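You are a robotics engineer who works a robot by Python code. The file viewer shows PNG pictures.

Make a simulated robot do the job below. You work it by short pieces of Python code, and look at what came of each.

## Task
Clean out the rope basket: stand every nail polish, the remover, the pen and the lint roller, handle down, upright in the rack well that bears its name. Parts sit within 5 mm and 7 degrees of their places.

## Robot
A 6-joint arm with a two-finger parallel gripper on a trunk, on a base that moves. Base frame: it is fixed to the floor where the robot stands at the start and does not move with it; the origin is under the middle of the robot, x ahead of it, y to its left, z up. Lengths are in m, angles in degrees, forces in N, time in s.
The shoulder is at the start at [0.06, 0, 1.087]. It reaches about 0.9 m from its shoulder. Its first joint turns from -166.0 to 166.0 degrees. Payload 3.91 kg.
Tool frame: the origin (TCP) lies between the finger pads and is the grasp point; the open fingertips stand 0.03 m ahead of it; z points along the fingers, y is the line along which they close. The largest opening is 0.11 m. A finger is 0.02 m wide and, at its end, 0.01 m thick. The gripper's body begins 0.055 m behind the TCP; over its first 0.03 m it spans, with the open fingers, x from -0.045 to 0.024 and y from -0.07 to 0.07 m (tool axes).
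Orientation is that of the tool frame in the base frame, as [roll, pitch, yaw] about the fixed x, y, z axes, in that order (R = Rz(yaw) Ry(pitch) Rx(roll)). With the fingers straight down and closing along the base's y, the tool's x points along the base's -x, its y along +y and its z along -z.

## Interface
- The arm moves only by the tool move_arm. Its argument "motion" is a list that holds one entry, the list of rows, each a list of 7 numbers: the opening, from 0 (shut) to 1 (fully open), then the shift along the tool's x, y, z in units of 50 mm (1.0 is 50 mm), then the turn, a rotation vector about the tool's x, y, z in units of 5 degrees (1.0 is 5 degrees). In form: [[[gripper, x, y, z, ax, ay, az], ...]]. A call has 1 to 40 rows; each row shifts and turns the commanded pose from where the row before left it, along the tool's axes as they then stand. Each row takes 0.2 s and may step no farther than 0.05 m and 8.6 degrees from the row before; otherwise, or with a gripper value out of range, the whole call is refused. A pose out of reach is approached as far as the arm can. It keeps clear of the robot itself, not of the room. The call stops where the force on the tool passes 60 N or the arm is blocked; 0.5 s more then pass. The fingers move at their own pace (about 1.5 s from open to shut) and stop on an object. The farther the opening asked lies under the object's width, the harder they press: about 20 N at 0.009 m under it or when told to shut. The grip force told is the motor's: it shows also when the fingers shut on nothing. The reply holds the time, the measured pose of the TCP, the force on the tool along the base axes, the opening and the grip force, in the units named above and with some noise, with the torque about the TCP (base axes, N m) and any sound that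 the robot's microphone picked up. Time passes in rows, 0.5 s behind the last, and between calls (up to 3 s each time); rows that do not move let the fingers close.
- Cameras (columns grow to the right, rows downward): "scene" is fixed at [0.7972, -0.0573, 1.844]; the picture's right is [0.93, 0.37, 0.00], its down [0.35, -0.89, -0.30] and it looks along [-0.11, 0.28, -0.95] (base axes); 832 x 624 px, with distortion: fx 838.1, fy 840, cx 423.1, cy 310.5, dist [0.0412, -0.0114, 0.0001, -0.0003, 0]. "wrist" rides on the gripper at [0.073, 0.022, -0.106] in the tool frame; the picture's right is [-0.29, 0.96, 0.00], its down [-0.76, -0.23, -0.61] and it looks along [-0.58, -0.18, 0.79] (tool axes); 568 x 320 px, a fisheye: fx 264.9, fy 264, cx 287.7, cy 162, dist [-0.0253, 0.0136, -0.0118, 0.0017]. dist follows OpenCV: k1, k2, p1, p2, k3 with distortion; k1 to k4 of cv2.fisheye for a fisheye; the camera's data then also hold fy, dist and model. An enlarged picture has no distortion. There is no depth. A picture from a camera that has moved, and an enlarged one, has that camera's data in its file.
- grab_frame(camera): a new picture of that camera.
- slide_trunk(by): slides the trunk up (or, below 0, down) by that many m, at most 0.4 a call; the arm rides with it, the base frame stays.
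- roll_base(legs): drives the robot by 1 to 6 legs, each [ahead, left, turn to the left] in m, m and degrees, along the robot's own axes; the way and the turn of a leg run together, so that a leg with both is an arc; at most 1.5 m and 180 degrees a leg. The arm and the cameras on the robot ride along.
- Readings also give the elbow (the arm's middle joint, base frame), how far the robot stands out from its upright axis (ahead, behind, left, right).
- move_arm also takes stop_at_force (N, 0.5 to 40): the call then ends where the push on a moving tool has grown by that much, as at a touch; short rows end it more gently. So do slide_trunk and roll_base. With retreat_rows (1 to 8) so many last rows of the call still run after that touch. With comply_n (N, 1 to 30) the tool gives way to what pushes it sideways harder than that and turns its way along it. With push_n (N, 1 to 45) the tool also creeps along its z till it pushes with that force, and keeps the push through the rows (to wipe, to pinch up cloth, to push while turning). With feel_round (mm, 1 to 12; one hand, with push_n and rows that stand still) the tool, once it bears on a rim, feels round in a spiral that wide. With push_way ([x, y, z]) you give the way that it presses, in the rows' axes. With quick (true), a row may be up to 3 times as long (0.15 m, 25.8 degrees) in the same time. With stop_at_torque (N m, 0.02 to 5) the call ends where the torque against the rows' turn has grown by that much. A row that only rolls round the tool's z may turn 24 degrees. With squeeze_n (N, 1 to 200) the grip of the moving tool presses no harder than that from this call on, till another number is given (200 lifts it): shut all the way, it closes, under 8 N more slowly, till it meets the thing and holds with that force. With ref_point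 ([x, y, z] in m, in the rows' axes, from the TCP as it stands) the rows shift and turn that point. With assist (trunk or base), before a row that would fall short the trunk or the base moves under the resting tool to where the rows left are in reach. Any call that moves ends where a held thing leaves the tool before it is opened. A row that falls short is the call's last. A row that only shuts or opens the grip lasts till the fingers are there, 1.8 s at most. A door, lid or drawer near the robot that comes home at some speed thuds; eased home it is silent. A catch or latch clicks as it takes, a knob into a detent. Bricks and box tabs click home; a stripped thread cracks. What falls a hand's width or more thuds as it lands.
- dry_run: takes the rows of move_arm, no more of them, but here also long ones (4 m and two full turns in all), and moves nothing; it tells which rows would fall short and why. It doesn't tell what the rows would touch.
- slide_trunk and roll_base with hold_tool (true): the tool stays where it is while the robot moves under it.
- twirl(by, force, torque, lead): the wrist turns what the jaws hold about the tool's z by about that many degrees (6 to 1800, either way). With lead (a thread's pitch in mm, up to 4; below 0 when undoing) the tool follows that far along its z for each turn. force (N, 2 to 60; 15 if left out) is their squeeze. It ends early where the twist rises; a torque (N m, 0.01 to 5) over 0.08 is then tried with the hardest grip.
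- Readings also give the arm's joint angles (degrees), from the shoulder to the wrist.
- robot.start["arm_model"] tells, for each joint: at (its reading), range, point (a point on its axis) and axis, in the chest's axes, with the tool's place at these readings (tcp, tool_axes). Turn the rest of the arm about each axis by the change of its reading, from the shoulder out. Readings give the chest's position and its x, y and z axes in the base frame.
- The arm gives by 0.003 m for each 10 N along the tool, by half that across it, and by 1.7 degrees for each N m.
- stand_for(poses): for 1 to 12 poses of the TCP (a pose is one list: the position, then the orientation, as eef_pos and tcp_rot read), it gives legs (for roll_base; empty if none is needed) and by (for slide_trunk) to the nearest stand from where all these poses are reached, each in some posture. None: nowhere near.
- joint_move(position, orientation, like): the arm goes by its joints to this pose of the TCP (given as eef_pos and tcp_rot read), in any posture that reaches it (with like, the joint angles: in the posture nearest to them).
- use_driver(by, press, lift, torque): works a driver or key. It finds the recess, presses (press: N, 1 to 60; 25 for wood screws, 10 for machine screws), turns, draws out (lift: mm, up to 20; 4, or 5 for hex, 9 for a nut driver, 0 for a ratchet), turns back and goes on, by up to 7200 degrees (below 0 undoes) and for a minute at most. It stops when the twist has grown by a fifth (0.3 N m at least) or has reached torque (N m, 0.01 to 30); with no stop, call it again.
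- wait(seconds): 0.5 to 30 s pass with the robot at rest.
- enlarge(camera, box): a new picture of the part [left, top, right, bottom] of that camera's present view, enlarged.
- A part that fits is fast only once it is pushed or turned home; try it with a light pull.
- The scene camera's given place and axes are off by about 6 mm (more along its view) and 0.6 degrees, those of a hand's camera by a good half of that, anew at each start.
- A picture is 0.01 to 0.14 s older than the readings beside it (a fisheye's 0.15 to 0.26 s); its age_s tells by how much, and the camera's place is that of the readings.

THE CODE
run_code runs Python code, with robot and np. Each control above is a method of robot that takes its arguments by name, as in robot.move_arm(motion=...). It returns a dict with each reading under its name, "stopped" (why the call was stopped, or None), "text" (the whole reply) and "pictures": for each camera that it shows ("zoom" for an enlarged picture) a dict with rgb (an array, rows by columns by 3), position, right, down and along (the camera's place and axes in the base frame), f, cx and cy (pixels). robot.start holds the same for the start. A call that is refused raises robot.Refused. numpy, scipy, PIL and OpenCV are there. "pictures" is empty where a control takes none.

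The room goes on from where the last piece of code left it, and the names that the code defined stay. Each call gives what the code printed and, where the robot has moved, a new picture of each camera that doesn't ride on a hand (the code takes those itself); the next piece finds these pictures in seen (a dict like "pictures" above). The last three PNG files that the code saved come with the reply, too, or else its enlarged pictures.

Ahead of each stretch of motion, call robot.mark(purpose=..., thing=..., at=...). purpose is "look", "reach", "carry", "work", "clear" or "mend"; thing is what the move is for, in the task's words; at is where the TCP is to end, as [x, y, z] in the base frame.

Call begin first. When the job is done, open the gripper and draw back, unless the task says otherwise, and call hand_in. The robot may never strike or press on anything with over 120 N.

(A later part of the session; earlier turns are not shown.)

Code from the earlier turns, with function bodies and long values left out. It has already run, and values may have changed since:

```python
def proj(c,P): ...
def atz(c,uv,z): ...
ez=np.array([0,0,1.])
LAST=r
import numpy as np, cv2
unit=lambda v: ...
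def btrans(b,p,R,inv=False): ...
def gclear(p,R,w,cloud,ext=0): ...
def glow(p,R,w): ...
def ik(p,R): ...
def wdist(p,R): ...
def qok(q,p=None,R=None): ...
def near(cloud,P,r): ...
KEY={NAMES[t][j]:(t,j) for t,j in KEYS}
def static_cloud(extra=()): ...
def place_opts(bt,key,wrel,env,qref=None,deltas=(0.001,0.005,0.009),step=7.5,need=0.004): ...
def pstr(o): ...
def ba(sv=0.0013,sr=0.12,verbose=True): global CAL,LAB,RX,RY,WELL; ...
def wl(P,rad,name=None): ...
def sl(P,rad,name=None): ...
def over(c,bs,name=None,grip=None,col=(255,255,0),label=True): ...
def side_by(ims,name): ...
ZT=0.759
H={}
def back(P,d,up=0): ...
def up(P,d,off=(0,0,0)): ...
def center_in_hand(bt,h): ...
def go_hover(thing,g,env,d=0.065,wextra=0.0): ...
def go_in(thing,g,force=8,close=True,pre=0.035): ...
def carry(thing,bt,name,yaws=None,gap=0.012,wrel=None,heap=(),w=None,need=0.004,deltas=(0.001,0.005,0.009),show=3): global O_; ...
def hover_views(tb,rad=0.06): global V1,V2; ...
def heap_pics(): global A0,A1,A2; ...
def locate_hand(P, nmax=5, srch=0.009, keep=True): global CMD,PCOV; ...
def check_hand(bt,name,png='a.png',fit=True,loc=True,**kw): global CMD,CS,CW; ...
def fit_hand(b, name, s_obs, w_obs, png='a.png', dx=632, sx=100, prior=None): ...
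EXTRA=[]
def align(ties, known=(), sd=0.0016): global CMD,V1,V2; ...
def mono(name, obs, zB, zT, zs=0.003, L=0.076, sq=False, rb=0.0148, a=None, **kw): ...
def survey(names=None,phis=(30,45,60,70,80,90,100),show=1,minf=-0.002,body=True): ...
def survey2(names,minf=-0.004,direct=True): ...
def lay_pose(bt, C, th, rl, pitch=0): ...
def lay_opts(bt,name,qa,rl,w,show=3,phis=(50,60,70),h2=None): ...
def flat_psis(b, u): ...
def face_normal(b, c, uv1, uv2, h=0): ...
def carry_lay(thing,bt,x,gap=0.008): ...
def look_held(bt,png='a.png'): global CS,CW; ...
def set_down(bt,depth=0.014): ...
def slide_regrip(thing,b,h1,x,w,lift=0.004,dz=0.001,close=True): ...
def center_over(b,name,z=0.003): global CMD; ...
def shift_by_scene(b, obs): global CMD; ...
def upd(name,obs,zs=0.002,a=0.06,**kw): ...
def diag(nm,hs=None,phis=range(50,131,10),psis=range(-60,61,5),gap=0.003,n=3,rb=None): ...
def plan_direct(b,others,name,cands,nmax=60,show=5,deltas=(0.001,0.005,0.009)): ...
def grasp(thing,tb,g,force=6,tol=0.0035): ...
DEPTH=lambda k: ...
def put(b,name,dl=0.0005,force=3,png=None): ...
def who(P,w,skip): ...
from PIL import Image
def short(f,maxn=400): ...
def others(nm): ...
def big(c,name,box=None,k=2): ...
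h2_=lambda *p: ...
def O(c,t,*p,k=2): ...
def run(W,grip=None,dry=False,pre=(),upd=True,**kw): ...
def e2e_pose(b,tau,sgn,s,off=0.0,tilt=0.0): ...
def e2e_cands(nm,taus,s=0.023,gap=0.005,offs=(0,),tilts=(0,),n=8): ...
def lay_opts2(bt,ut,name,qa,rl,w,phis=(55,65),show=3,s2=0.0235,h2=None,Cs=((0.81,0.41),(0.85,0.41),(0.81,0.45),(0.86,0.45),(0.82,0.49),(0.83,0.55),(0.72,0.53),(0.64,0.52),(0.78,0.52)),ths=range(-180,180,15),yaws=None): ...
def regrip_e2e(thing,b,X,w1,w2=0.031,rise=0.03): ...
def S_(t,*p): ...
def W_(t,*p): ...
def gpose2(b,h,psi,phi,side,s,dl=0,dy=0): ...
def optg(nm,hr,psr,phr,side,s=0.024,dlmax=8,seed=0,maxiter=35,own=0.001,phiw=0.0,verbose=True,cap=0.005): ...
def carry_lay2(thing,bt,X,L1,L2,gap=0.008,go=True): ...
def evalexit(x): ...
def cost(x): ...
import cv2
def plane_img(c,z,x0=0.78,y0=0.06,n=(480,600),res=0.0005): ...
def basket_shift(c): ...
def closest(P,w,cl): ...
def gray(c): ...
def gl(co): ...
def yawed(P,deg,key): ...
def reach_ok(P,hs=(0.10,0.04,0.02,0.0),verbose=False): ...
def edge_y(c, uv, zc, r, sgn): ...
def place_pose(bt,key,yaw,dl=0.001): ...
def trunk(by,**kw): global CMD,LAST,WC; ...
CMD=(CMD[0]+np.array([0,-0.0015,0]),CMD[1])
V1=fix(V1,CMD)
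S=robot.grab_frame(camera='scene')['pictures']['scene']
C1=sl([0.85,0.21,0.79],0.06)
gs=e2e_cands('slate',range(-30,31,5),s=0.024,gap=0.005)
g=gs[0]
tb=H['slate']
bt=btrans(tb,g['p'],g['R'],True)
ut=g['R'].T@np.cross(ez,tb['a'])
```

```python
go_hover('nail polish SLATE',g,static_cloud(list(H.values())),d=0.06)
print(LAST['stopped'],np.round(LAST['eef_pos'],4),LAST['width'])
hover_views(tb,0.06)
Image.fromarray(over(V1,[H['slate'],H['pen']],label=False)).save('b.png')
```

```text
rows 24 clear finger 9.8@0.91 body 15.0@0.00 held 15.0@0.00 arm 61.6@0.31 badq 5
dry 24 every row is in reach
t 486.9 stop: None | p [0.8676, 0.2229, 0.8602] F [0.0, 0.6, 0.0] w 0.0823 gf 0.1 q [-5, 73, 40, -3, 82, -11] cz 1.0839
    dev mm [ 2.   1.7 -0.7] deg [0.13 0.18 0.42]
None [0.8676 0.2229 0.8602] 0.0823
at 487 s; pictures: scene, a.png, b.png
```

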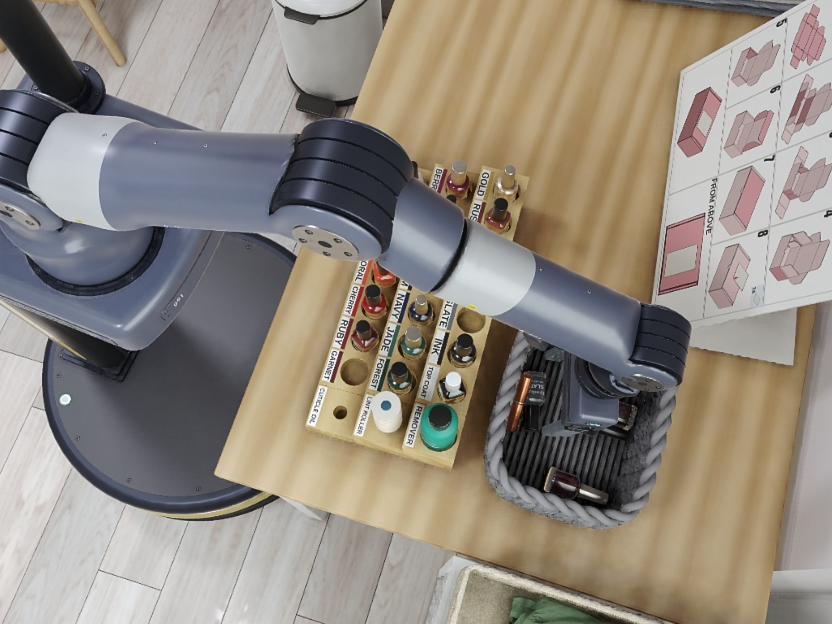

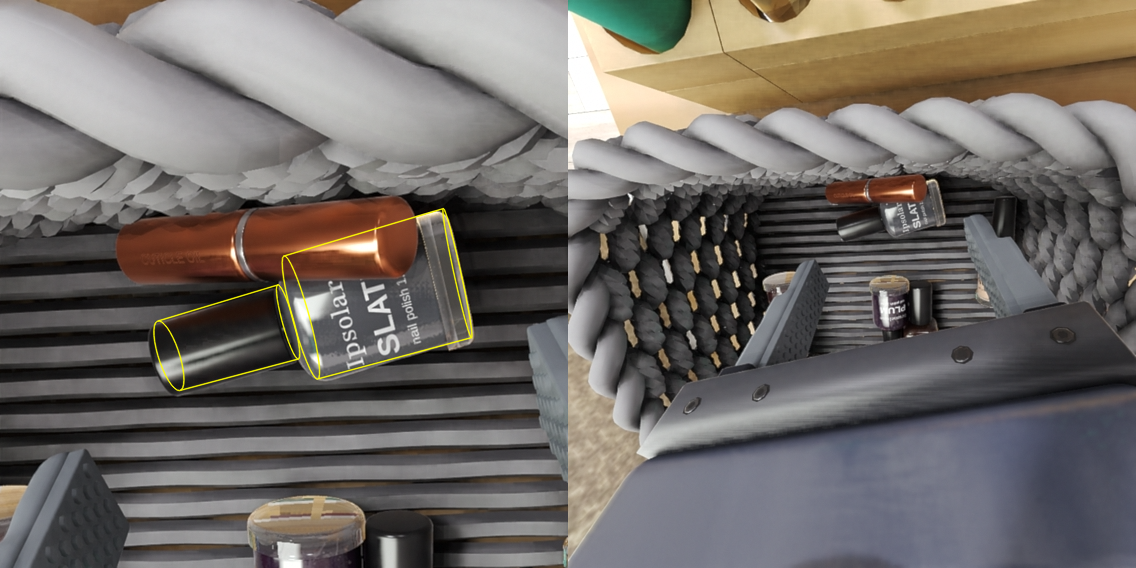

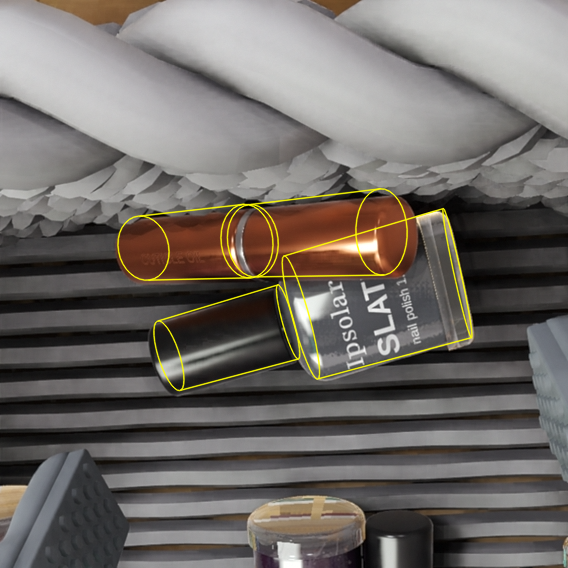

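```python
tb=dict(tb); tb['L']=0.0735; H['slate']=tb
p,R=e2e_pose(tb,-15,-1,0.024); g=dict(g,p=p,R=R,h=tb['L']/2,r=tb['L']/2)
bt=grasp('nail polish SLATE',tb,g)
print(bt)
look_held(bt)
```

```text
t 489.9 stop: None | p [0.851, 0.2136, 0.8052] F [1.1, -0.3, 0.0] w 0.0823 gf 0.0 q [-4, 76, 44, -3, 74, -11] cz 1.0839
    dev mm [-0.2 -2.1  2.1] deg [ 0.02  0.17 -0.01]
t 495.1 stop: None | p [0.8511, 0.2143, 0.806] F [-0.1, -1.0, 3.1] w 0.0732 gf 20.2 q [-4, 76, 45, -3, 74, -11] cz 1.0839
    mean force: [0.25, -0.25, 1.91]
    dev mm [-0.1 -0.6  1.7] deg [ 0.1  -0.    0.03]
{'B': array([-0.0037,  0.    ,  0.0616]), 'a': array([ 0.0796,  0.    , -0.9968]), 'L': 0.0735, 'rb': np.float64(0.0148), 'hb': np.float64(0.03800027535384096), 'rc': np.float64(0.008952783315575724), 'rc2': np.float64(0.008702224752644561), 'hc': np.float64(0.04138031302360518), 'name': 'slate', 'sq': True, 'hg': 0.03675}
at 496 s; pictures: scene, a.png
```

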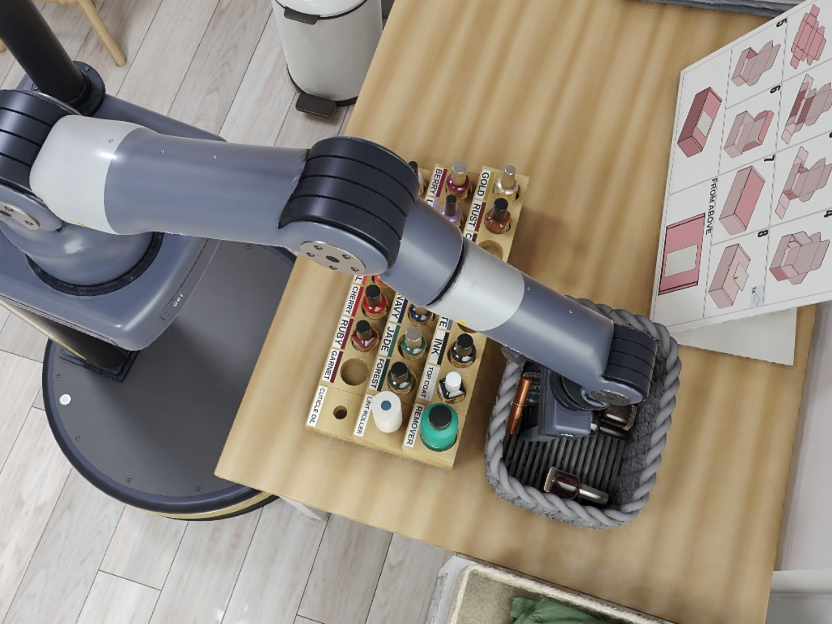

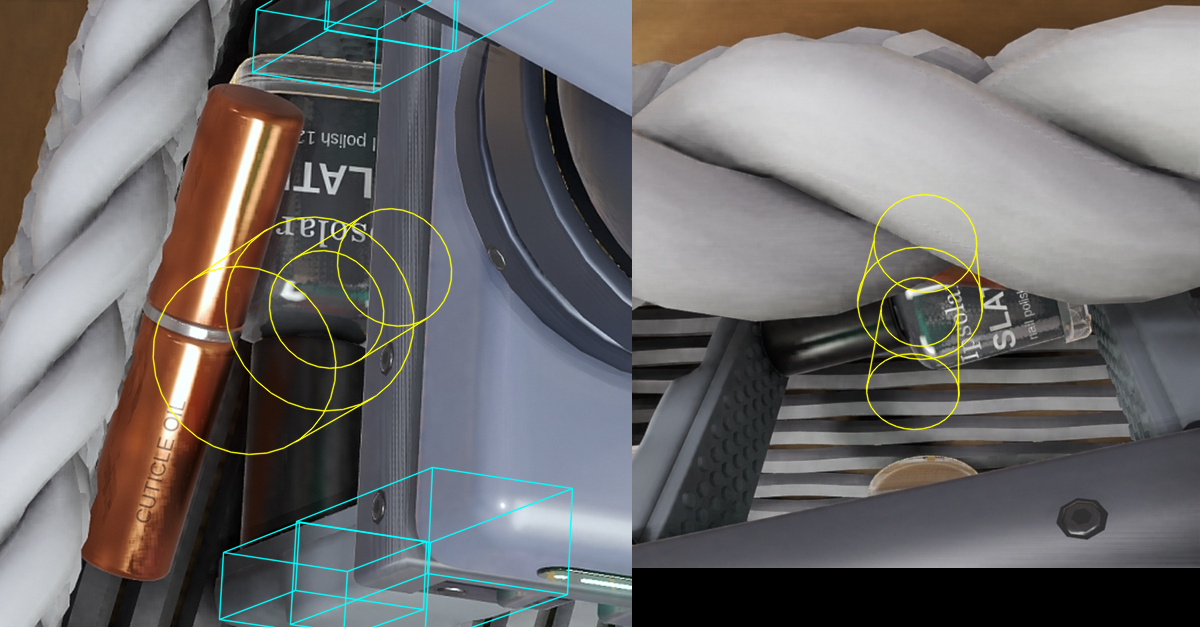

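```python
bt=btrans(tb,*CMD,inv=True); bt['L']=0.0738
a=bt['a'].copy(); a=np.array([0,np.sign(a[1]),0.]); M=bt['B']+bt['a']*tb['L']/2; M[1]=0
bt['a']=a; bt['B']=M-a*bt['L']/2; print(bt['B'],bt['a'])
ut=CMD[1].T@np.cross(ez,tb['a'])
Xs=lay_opts2(bt,ut,'SLATE',g['q'],0.0143,0.075,phis=(50,),show=2,Cs=((0.78,0.52),(0.79,0.49),(0.81,0.45)))
X=Xs[0]
slate0=H.pop('slate')
L1=(CMD[0]+np.array([0.017,0.004,0.004]),CMD[1]); L2=(CMD[0]+np.array([0.04,0.012,0.145]),CMD[1])
ok=carry_lay2('nail polish SLATE',bt,X,L1,L2)
print(ok)
if ok: look_held(bt)
```

```text
[-0.0007  0.0369  0.025 ] [ 0. -1.  0.]
lay 9.3 (0.78, 0.52) -60 [-34.  84.  28.   1.  82.   3.] phi2 50 1 [-18.  82.  44.  42.  70.  57.] yaw-105 dl5 df6.2 db15.0 wd0.56 q[-27, 64, 65, -35, 90, 145] sc10.5
lay 9.1 (0.78, 0.52) -45 [-35.  84.  29.  -3.  82.  -9.] phi2 50 1 [-20.  89.  27.  35.  85.  54.] yaw-15 dl1 df9.3 db15.0 wd0.31 q[-25, 45, 117, -127, 38, 162] sc12.5
rows 14 0.0 j clear finger 5.9@0.00 body 13.3@0.00 held 5.2@0.00 arm 80.5@0.02 badq 0
dry 14 every row is in reach
t 502.3 stop: None | p [0.7858, 0.5237, 0.8055] F [-0.9, -0.5, -1.1] w 0.0732 gf 20.4 q [-34, 83, 29, 1, 82, 4] cz 1.0846
    dev mm [ 1.1  0.8 -0.7] deg [-0.06 -0.25 -0.19]
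True
at 504 s; pictures: scene, a.png
```

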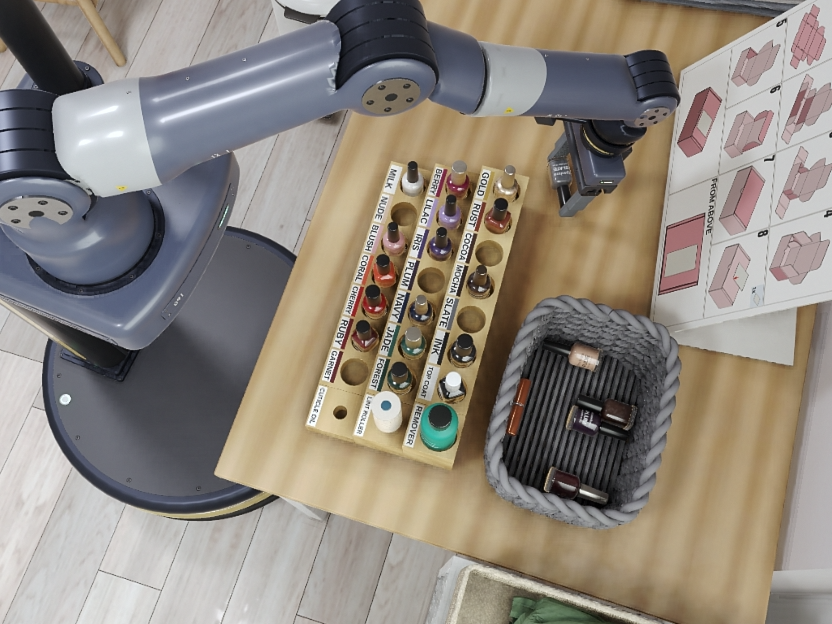

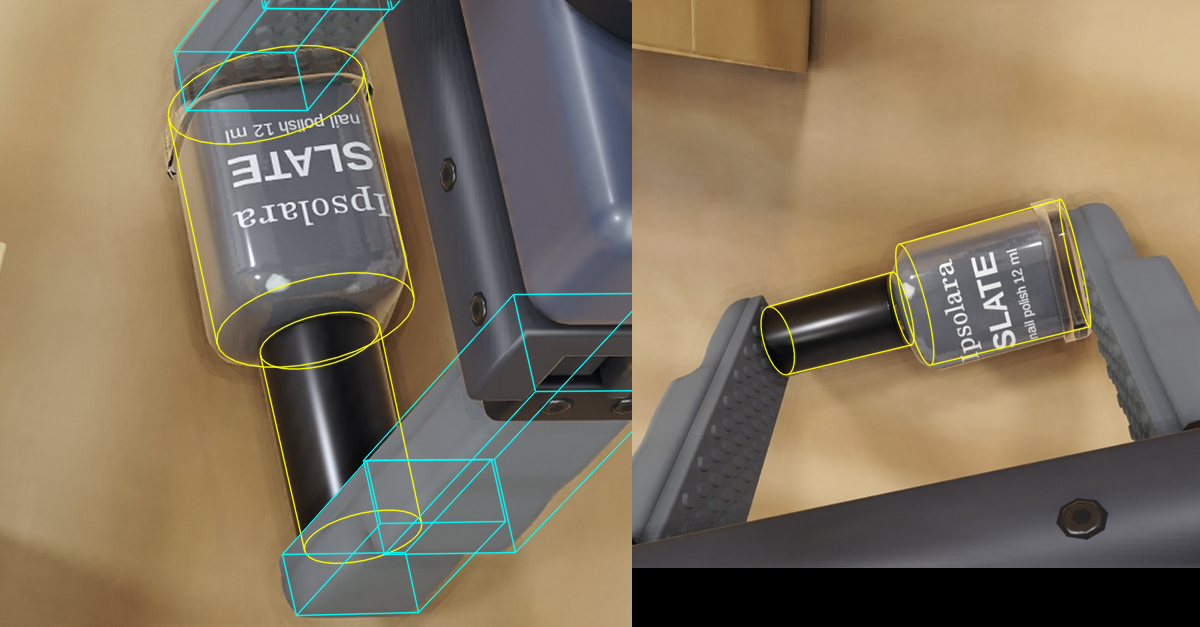

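```python
b=set_down(bt)
print(b if not isinstance(b,dict) else (b['B'],b['a']))
b_=btrans(bt,*CMD); print(b_['B'],b_['a'])
b,P2,W,gs_=regrip_e2e('nail polish SLATE',b_,X,0.084)
print(np.round(gs_,2), X['h2'])
```

```text
t 507.1 stop: stopped in row 5: the force on the tool changed by as much as was asked; the commanded pose now lies on the row's line, as far along as the tool got | p [0.7856, 0.5239, 0.7957] F [0.8, -0.6, 0.6] w 0.0732 gf 20.0 q [-34, 84, 29, 1, 82, 4] cz 1.0845
    stopped in row 5: the force on the tool changed by as much as was asked; the commanded pose now lies on the row's line, as far along as the tool got
   !! dev mm [-0.6 -0.5  4.2] deg [ 0.08  0.03 -0.15]
axis over table 11.838812405599253 11.883127186412711 tips 4.594100058727624
(array([0.7621, 0.5523, 0.7708]), array([ 0.4957, -0.8685,  0.0006]))
[0.7621 0.5523 0.7708] [ 0.4957 -0.8685  0.0006]
rows 14 min clear to bottle [4.9, 10.4, 11.9, 13.4, 15.0, 15.0, 15.0, 15.0, 15.0, 15.0, 15.0, 14.2, 14.5, 15.0]
clear finger 13.9@0.98 body 15.0@0.00 held 15.0@0.00 arm 29.9@1.00 badq 0
[0.76 0.28 0.28 0.28 0.28 0.28 0.28 0.28 0.28 0.28 0.28 0.28 0.28 0.28] 0.059800000000000006
at 508 s; pictures: scene
```

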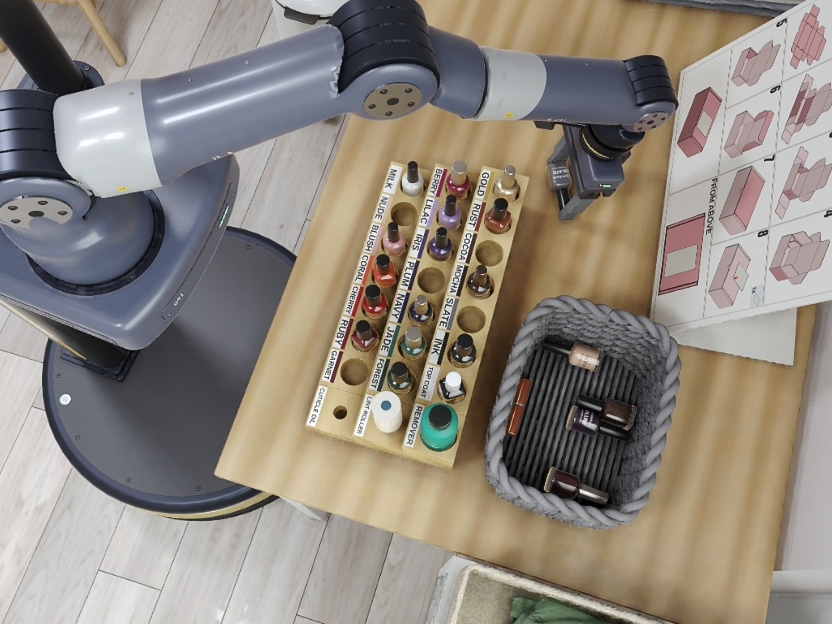

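```python
b_['B'][2]=ZT+0.0143
b,P2,W,gs_=regrip_e2e('nail polish SLATE',b_,X,0.084)
robot.mark(purpose='reach',thing='nail polish SLATE (by its cap)',at=P2[0].tolist())
w1,w2=0.084,0.031
run(W+[W[-1]],[w1/0.11]*4+[w2/0.11]*(len(W)+1-4),pre=(w1/0.11,)*2)
CS=sl(b['B']+b['a']*0.037,0.05); CW=wl(b['B']+b['a']*0.04,0.055)
side_by([over(CS,[b],label=False),over(CW,[b],label=False)],'a.png')
print(CS['rgb'].shape,CW['rgb'].shape)
```

```text
rows 14 min clear to bottle [4.9, 8.0, 9.6, 11.2, 12.7, 15.0, 15.0, 15.0, 15.0, 15.0, 15.0, 13.9, 14.4, 15.0]
clear finger 14.0@1.00 body 15.0@0.00 held 15.0@0.00 arm 32.2@1.00 badq 0
t 511.8 stop: None | p [0.8092, 0.4695, 0.8179] F [-0.6, 0.2, -0.1] w 0.0309 gf 0.1 q [-16, 79, 45, 41, 72, 58] cz 1.084
    dev mm [ 0.1 -0.7  1.7] deg [-0.01 -0.24 -0.04]
(627, 832, 3) (568, 568, 3)
at 512 s; pictures: scene, a.png
```

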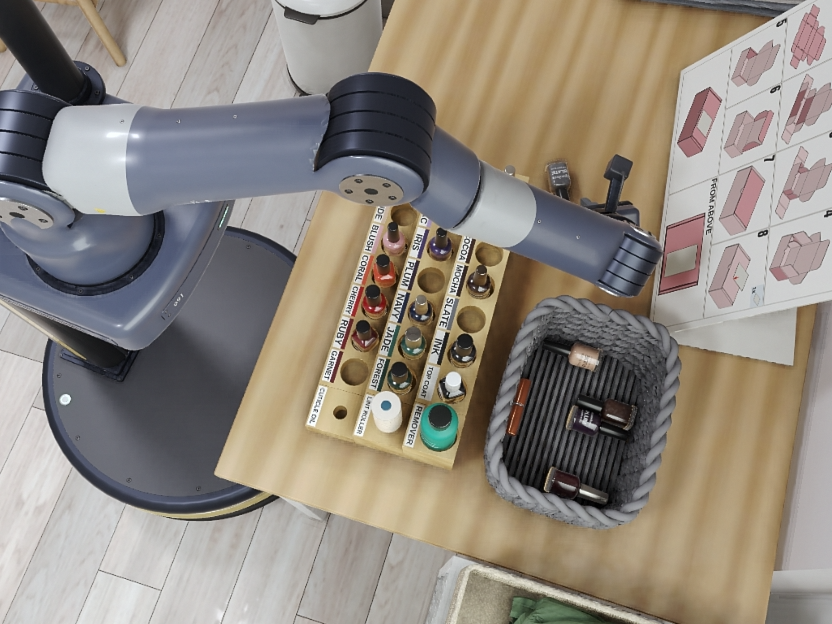

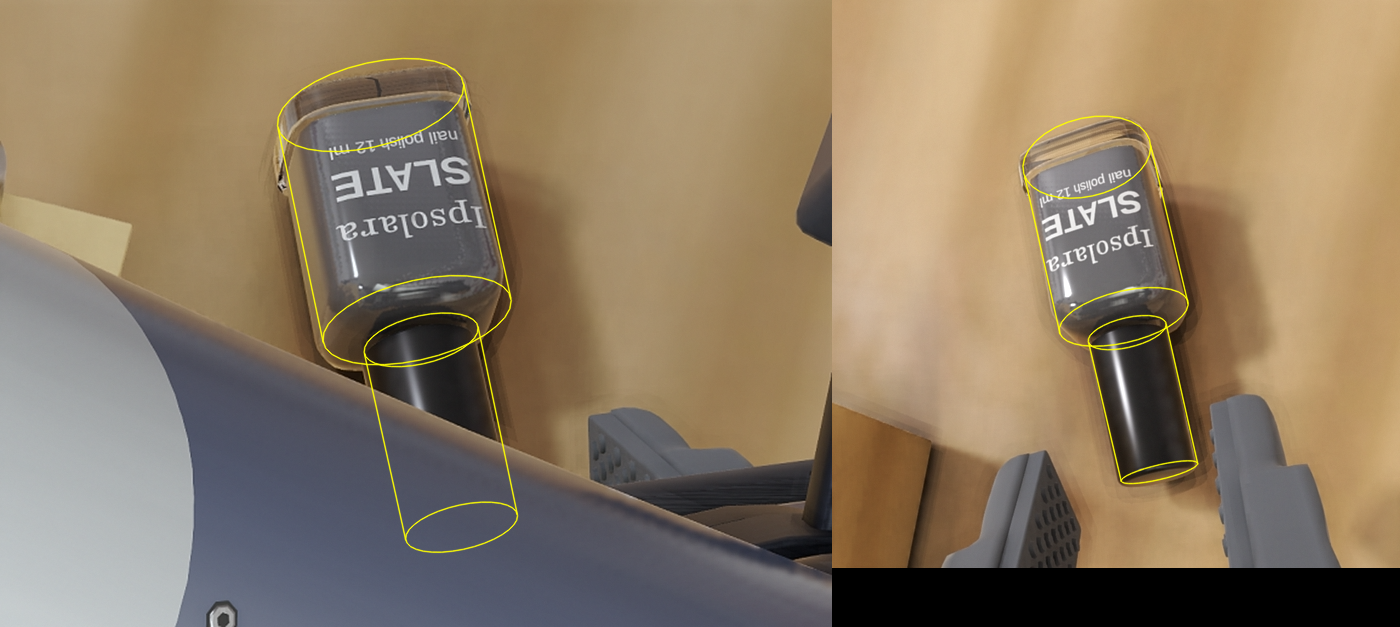

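```python
g2=dict(p=P2[0],R=P2[1],w=0.031,h=X['h2'],r=0.0088,s=X['s2'],phi=X['phi'],side=X['side'],psi=0)
bt=grasp('nail polish SLATE (by its cap)',b,g2)
print(bt['B'],bt['a'],LAST['width'])
if 0.013<LAST['width']<0.021:
    os_=place_opts(bt,KEY['SLATE'],0.025,static_cloud(EXTRA),qref=ik(*CMD))
    for o in os_[:8]: print(pstr(o))
```

```text
t 514.0 stop: None | p [0.7984, 0.4885, 0.7899] F [-0.2, -0.3, -0.5] w 0.0309 gf 0.0 q [-18, 81, 44, 42, 70, 58] cz 1.084
    dev mm [-0.8  1.  -1.7] deg [-0.31  0.22  0.08]
t 514.5 stop: None | p [0.7986, 0.488, 0.79] F [0.1, 0.3, -0.2] w 0.0173 gf 20.0 q [-18, 82, 44, 42, 70, 58] cz 1.084
    mean force: [-0.24, 0.08, 0.57]
    dev mm [-0.2  0.  -0.8] deg [-0.29  0.22  0.09]
[0.046  0.     0.0609] [-0.7669  0.     -0.6418] 0.0173
yaw-22 dl1 df6.3 db15.0 wd0.33 q[-28, 46, 114, -113, 40, 156] sc9.4
yaw-98 dl1 df4.5 db15.0 wd0.54 q[-29, 63, 69, -39, 85, 143] sc9.3
yaw-15 dl1 df9.1 db15.0 wd0.31 q[-25, 46, 117, -127, 38, 162] sc9.1
yaw-98 dl5 df7.5 db15.0 wd0.54 q[-29, 62, 69, -39, 85, 142] sc8.8
yaw-105 dl5 df6.3 db15.0 wd0.56 q[-27, 64, 65, -35, 90, 145] sc8.8
yaw-105 dl1 df3.2 db15.0 wd0.56 q[-27, 65, 65, -35, 89, 145] sc8.0
yaw-112 dl5 df4.7 db15.0 wd0.57 q[-26, 66, 60, -31, 94, 147] sc7.4
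yaw-60 dl5 df5.7 db8.2 wd0.43 q[-33, 52, 93, -63, 59, 139] sc6.9
at 515 s; pictures: scene
```

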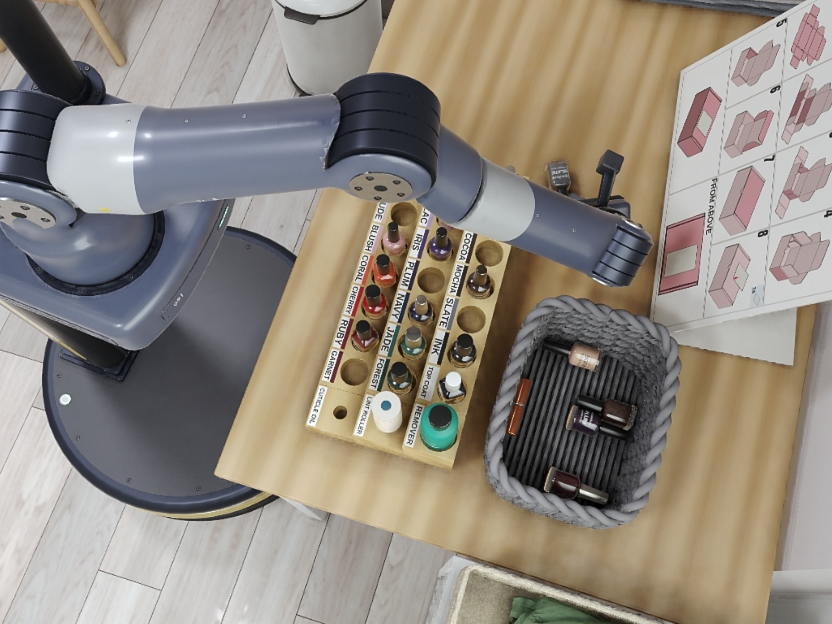

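```python
r=carry('nail polish SLATE',bt,'SLATE',gap=0.010,yaws=(-100,-95),deltas=(0.001,),lift=up(CMD,0.07))
print(r if not isinstance(r,dict) else pstr(r))
b=check_hand(bt,'SLATE',fit=False)
```

```text
yaw-98 dl1 df4.5 db15.0 wd0.54 q[-29, 63, 69, -39, 85, 143] sc9.3
rows 17 clear finger 15.0@0.00 body 15.0@0.00 held 13.1@0.90 arm 17.0@0.00 badq 0
dry 17 every row is in reach
t 519.1 stop: None | p [0.7393, 0.2862, 0.9301] F [-0.1, 0.3, -1.3] w 0.0172 gf 20.1 q [-29, 59, 70, -39, 87, 141] cz 1.084
    dev mm [ 0.3 -0.3 -0.1] deg [-0.08  0.05  0.15]
True
labels 4 cost 0.2 hand-cmd [-0.1  0.5 -0.9] hand-meas [-0.1  0.6 -0.9] sd [0.6 0.5 0.6]
foot off well [0.2 0.1 9. ] lean 0.1
at 519 s; pictures: scene, a.png
```

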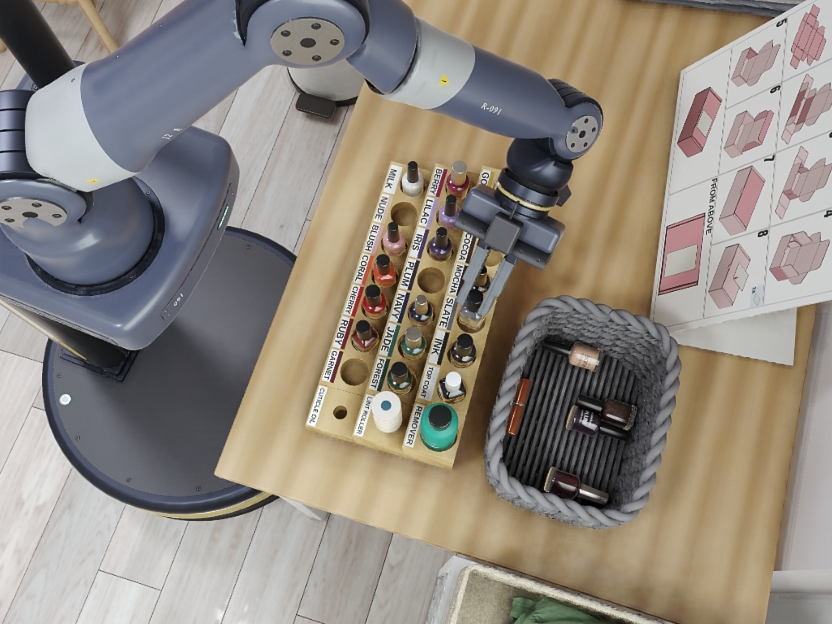

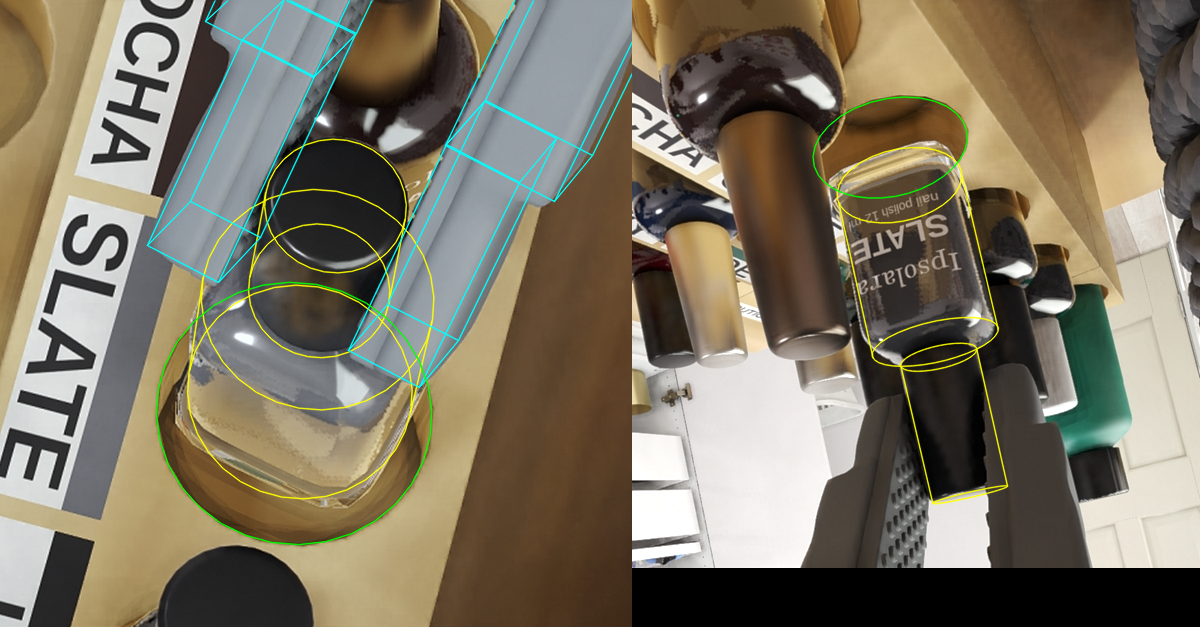

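```python
C=sl(WELL[KEY['SLATE']]+ez*0.035,0.034); Image.fromarray(C['rgb']).save('a.png')
def sqdraw(c,b,u,half=0.01425,rc=0.0175):
    im=np.ascontiguousarray(c['rgb'].copy()); a=b['a']; u=unit(u-a*(a@u)); v=np.cross(a,u)
    rr=(half*np.sqrt(2)-rc)/(np.sqrt(2)-1)
    pts=[]
    for k in range(4):
        t0=k*np.pi/2; cx=(half-rr)*np.sqrt(2)*np.array([np.cos(t0+np.pi/4),np.sin(t0+np.pi/4)])
        for t in np.linspace(t0,t0+np.pi/2,8): pts.append(cx+rr*np.array([np.cos(t),np.sin(t)]))
    pts=np.array(pts)
    for h in (0.001,0.006):
        P=b['B']+a*h+pts[:,:1]*u+pts[:,1:]*v
        uv=np.array([proj(c,p) for p in P]).reshape(-1,2)
        cv2.polylines(im,[np.round(uv*8).astype(np.int32)],True,(255,255,0),1,cv2.LINE_AA,3)
    return im
im=sqdraw(C,b,CMD[1][:,1])
C2=dict(C,rgb=im)
Image.fromarray(over(C2,[dict(b,rb=1e-4)],label=False)).save('b.png')
Cw=wl(b['B']+ez*0.012,0.032); Image.fromarray(sqdraw(Cw,b,CMD[1][:,1])).save('c.png')
```

```text
at 519 s; pictures: a.png, b.png, c.png
```

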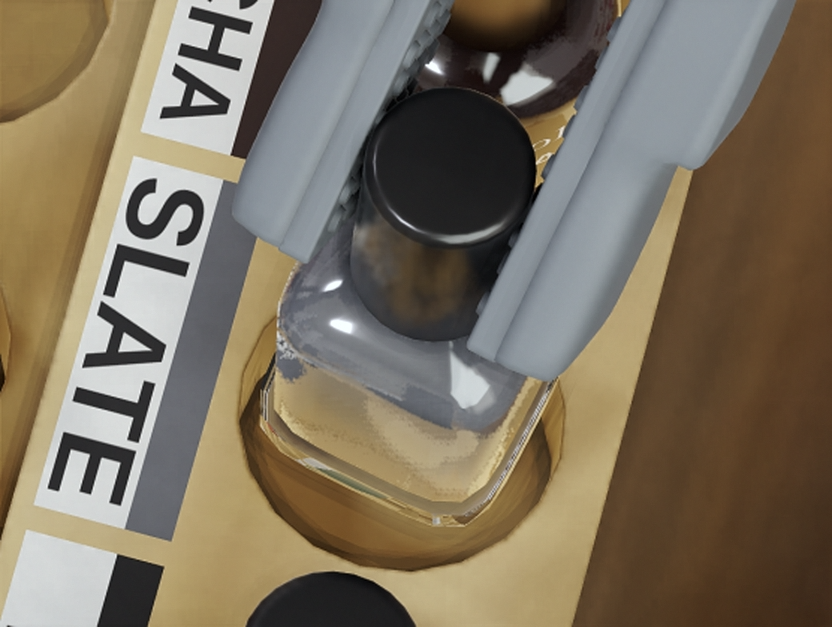

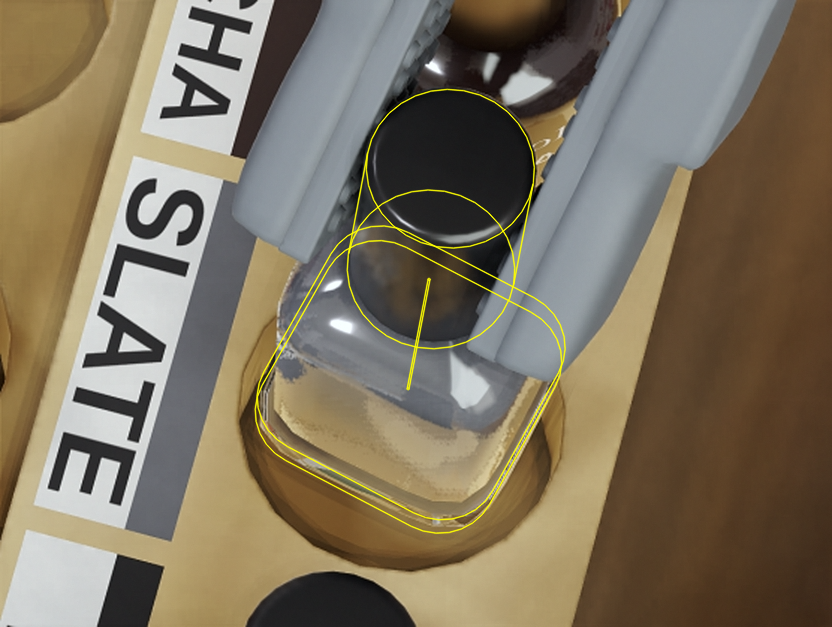

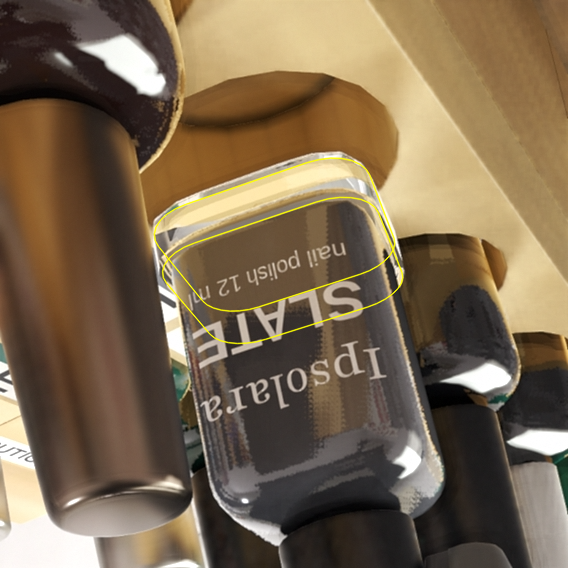

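```python
d=np.array([0.0001,0.0005,0]); CMD=(CMD[0]+d,CMD[1]); b=dict(b); b['B']=b['B']+d
ok,bt=put(b,'SLATE',png='a.png')
print(ok)
heap_pics()
```

```text
t 520.8 stop: None | p [0.7396, 0.2846, 0.904] F [-0.6, -0.7, -0.8] w 0.0172 gf 19.9 q [-28, 62, 69, -39, 85, 142] cz 1.0839
    dev mm [ 1.9 -2.   1.3] deg [-0.1   0.05 -0.  ]
foot [  0.    0.  -17.5]
True
at 521 s; pictures: scene, a.png, b.png, c.png
```

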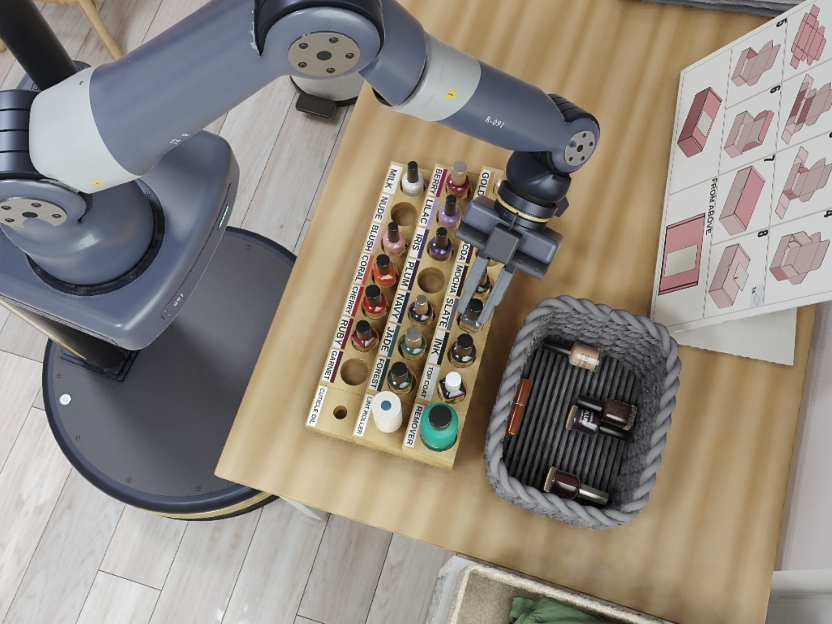

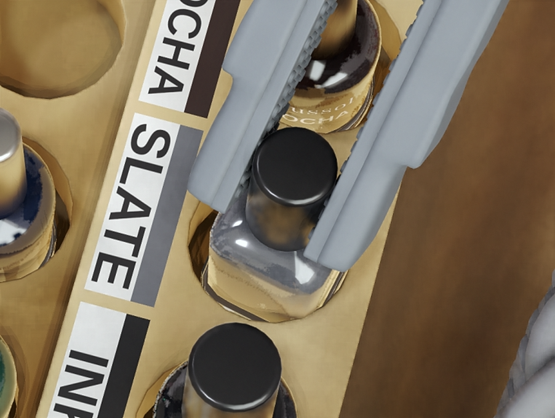

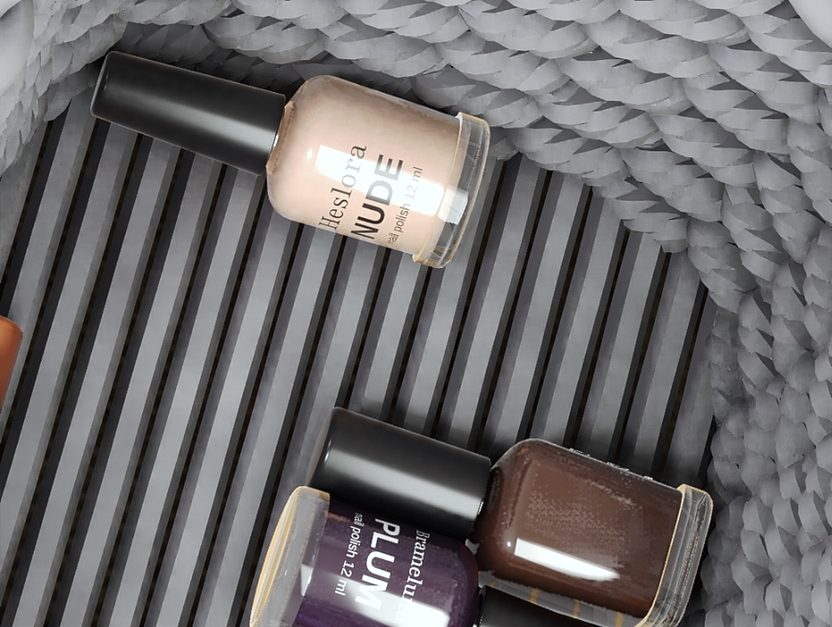

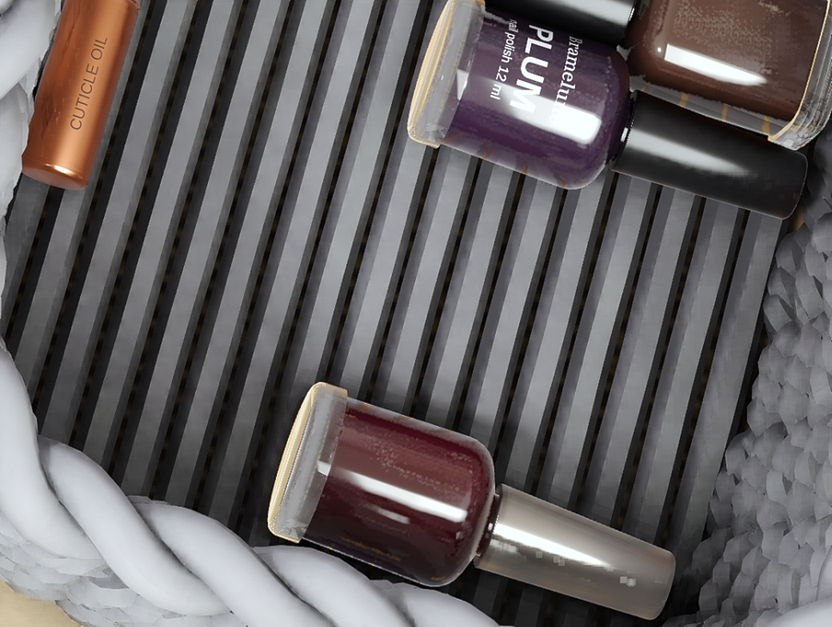

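```python
C1=sl([0.84,0.205,0.775],0.05)
Image.fromarray(C1['rgb']).save('a.png')
```

```text
at 521 s; pictures: a.png
```

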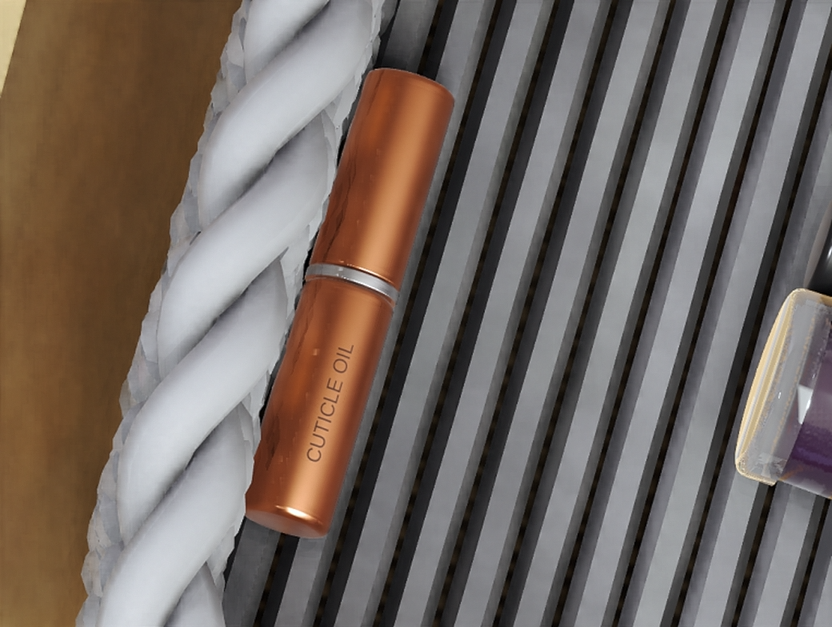

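```python
pb=dict(H['pen']); B=atz(C1,np.array([287.,519]),0.7723); T=atz(C1,np.array([412.,88]),0.7723)
print(B,T,np.linalg.norm(T-B))
pb['a']=unit(T-B); M=(B+T)/2; pb['B']=M-pb['a']*pb['L']/2; H['pen']=pb
Image.fromarray(over(C1,[pb],label=False)).save('a.png')
GG=[]
for side in(-1,1):
    for phr in ((80,88),(88,94),(94,104)):
        g=optg('garnet',(0.046,0.070),(0,40),phr,side,s=0.024,dlmax=6,maxiter=25)
        GG.append(g)
gs=e2e_cands('garnet',range(-30,31,5),s=0.024,gap=0.004,n=4)
```

```text
[0.832  0.167  0.7723] [0.8272 0.2401 0.7723] 0.07320839417694007
garnet h47 psi26 phi88 side-1 dl-5 dy4.2 w25.2 | oth 15.0 wall -0.6 body 1.1 own 0.3 floor 1.1 [  -4.   87.   25.  -27.   74. -165.] {}
garnet h52 psi23 phi93 side-1 dl-4 dy0.5 w20.0 | oth 15.0 wall 4.4 body 3.8 own 1.7 floor 0.8 [  -4.   83.   31.  -26.   65. -165.] {}
garnet h53 psi23 phi96 side-1 dl-3 dy0.3 w19.9 | oth 15.0 wall 4.8 body 3.9 own 1.7 floor 0.6 [  -3.   81.   36.  -27.   60. -165.] {}
garnet h46 psi12 phi88 side1 dl-3 dy4.6 w23.5 | oth 15.0 wall 7.3 body -5.8 own -0.7 floor 2.8 [ -0.  85.  26. -13.  72.  -1.] {}
garnet h47 psi20 phi94 side1 dl-1 dy3.0 w24.8 | oth 15.0 wall 5.0 body 2.8 own 0.7 floor -0.0 [ -3.  81.  36. -23.  61.   8.] {}
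garnet h50 psi22 phi96 side1 dl-2 dy0.3 w20.4 | oth 15.0 wall 4.5 body 3.7 own 1.9 floor 0.8 [ -3.  80.  38. -25.  58.  10.] {}
tau -10 sgn 1 off 0 tl 0 w84 fs-5.5 db-6.2 fo15.0 [  1.  81.  33. -11.  66.  91.] sc-6.9
tau -10 sgn -1 off 0 tl 0 w84 fs-5.5 db-6.2 fo15.0 [  1.  81.  33. -11.  66. -89.] sc-6.9
tau -15 sgn 1 off 0 tl 0 w84 fs-5.4 db-6.5 fo15.0 [ -1.  82.  33. -16.  66.  95.] sc-7.2
tau -15 sgn -1 off 0 tl 0 w84 fs-5.4 db-6.5 fo15.0 [ -1.  82.  33. -16.  66. -85.] sc-7.2
at 521 s; pictures: a.png
```

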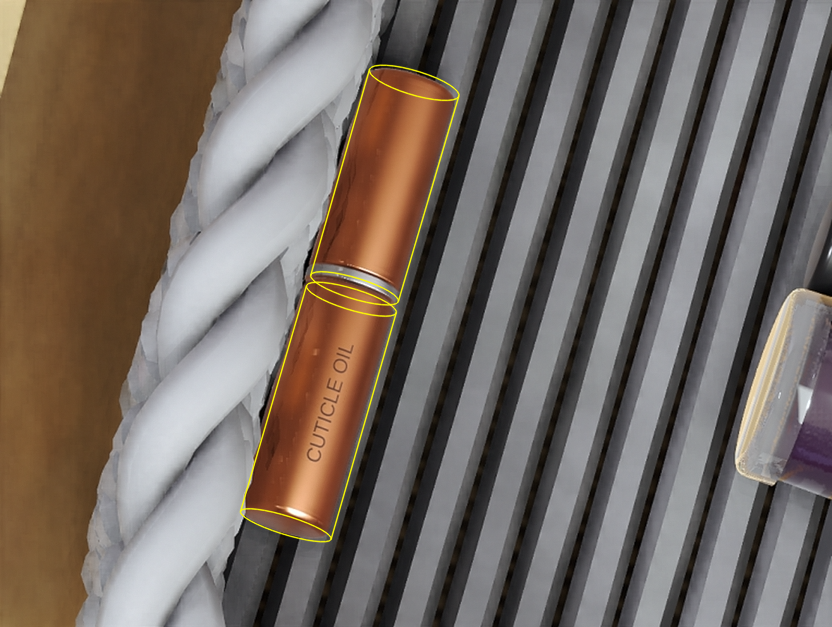

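```python
tb=H['garnet']; env=static_cloud()
for g in (GG[1],GG[5]):
    bt=center_in_hand(btrans(tb,g['p'],g['R'],True),g['h'])
    print('side',g['side'],bt['B'],bt['a'])
    for yaw in (20,30,37,45,52,60,70,80,90):
        P=place_pose(bt,KEY['GARNET'],yaw,0.001); q=ik(*P)
        c=gclear(*P,0.024,near(env,P[0],0.35))
        print(yaw,None if q is None else np.round(q),'clear',np.round(np.array(c)*1e3,1),'low',np.round((np.array(glow(*P,0.024))-ZT)*1e3,1),'wd %.3f'%wdist(*P) if 'wdist' in globals() else '', None if q is None else qok(q,*P))
```

```text
side -1 [-0.052   0.      0.0215] [0.9988 0.     0.0481]
20 [ 39.  96. 118. 115. 108. -30.] clear [12.9 15. ] low [55.2 10.6] wd 0.156 False
30 [ 44.  92. 114. 103.  99. -25.] clear [10.2 10.6] low [55.2 10.6] wd 0.193 False
37 [ 46.  89. 111.  95.  95. -20.] clear [7.7 6.2] low [55.2 10.6] wd 0.220 True
45 [ 46.  87. 107.  88.  92. -14.] clear [5.6 5.9] low [55.2 10.6] wd 0.252 True
52 [ 46.  86. 103.  82.  91.  -9.] clear [5.3 5.7] low [55.2 10.6] wd 0.280 True
60 [45. 85. 99. 75. 92. -3.] clear [3.3 0.6] low [55.2 10.6] wd 0.311 True
70 [42. 84. 93. 68. 94.  3.] clear [ 2.6 -2.6] low [55.2 10.6] wd 0.349 True
80 [40. 84. 86. 61. 97.  8.] clear [ 2.4 -1.5] low [55.2 10.6] wd 0.385 True
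90 [ 36.  85.  80.  55. 102.  12.] clear [ 0.4 -4.7] low [55.2 10.6] wd 0.418 True
side 1 [0.0493 0.     0.0187] [-0.9943  0.      0.1063]
20 [ 39.  98. 115. 113. 111. 150.] clear [11.1 15. ] low [ 48.4 -49.8] wd 0.156 False
30 [ 44.  94. 112. 101. 102. 155.] clear [9.8 7.3] low [ 48.4 -49.8] wd 0.193 False
37 [ 46.  92. 109.  94.  98. 160.] clear [ 7.4 -0.9] low [ 48.4 -49.8] wd 0.220 True
45 [ 46.  90. 105.  87.  96. 166.] clear [ 5.4 -1.6] low [ 48.4 -49.8] wd 0.252 False
52 [ 46.  88. 101.  81.  95. 171.] clear [ 5.3 -2.1] low [ 48.4 -49.8] wd 0.280 False
60 [ 44.  87.  96.  75.  95. 176.] clear [ 3.  -2.5] low [ 48.4 -49.8] wd 0.311 False
70 [  42.   87.   91.   68.   97. -177.] clear [ 2.6 -2.7] low [ 48.4 -49.8] wd 0.349 False
80 [  39.   87.   84.   61.  100. -172.] clear [ 2.1 -2.6] low [ 48.4 -49.8] wd 0.384 False
90 [  36.   87.   78.   56.  105. -168.] clear [ 0.4 -5.9] low [ 48.4 -49.8] wd 0.417 False
at 521 s; pictures: none, as the robot has not moved
```

```python
g=optg('garnet',(0.048,0.058),(15,30),(91,93.5),-1,s=0.025,dlmax=4,maxiter=40)
bt=center_in_hand(btrans(tb,g['p'],g['R'],True),g['h'])
for yaw in (40,45,50,55):
    P=place_pose(bt,KEY['GARNET'],yaw,0.001); print(yaw,reach_ok(P),np.round(np.array(gclear(*P,0.024,near(env,P[0],0.35)))*1e3,1), np.round(ik(*P)))
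for d in (0,0.03,0.06,0.09): print(d,np.round(ik(*back((g['p'],g['R']),d))))
```

```text
garnet h53 psi24 phi93 side-1 dl-3 dy0.5 w21.0 | oth 15.0 wall 4.1 body 4.4 own 2.3 floor 1.3 [  -4.   83.   32.  -27.   65. -165.] {}
40 True [7.6 6.6] [ 46.  88. 109.  92.  94. -18.]
45 True [6.3 6.4] [ 46.  87. 107.  87.  93. -14.]
50 True [5.5 6.2] [ 46.  86. 104.  83.  92. -10.]
55 True [5.6 6. ] [ 46.  85. 101.  79.  92.  -7.]
0 [  -4.   83.   32.  -27.   65. -165.]
0.03 [  -5.   80.   34.  -26.   67. -165.]
0.06 [  -6.   77.   35.  -26.   69. -164.]
0.09 [  -7.   74.   36.  -26.   71. -164.]
at 521 s; pictures: scene
```

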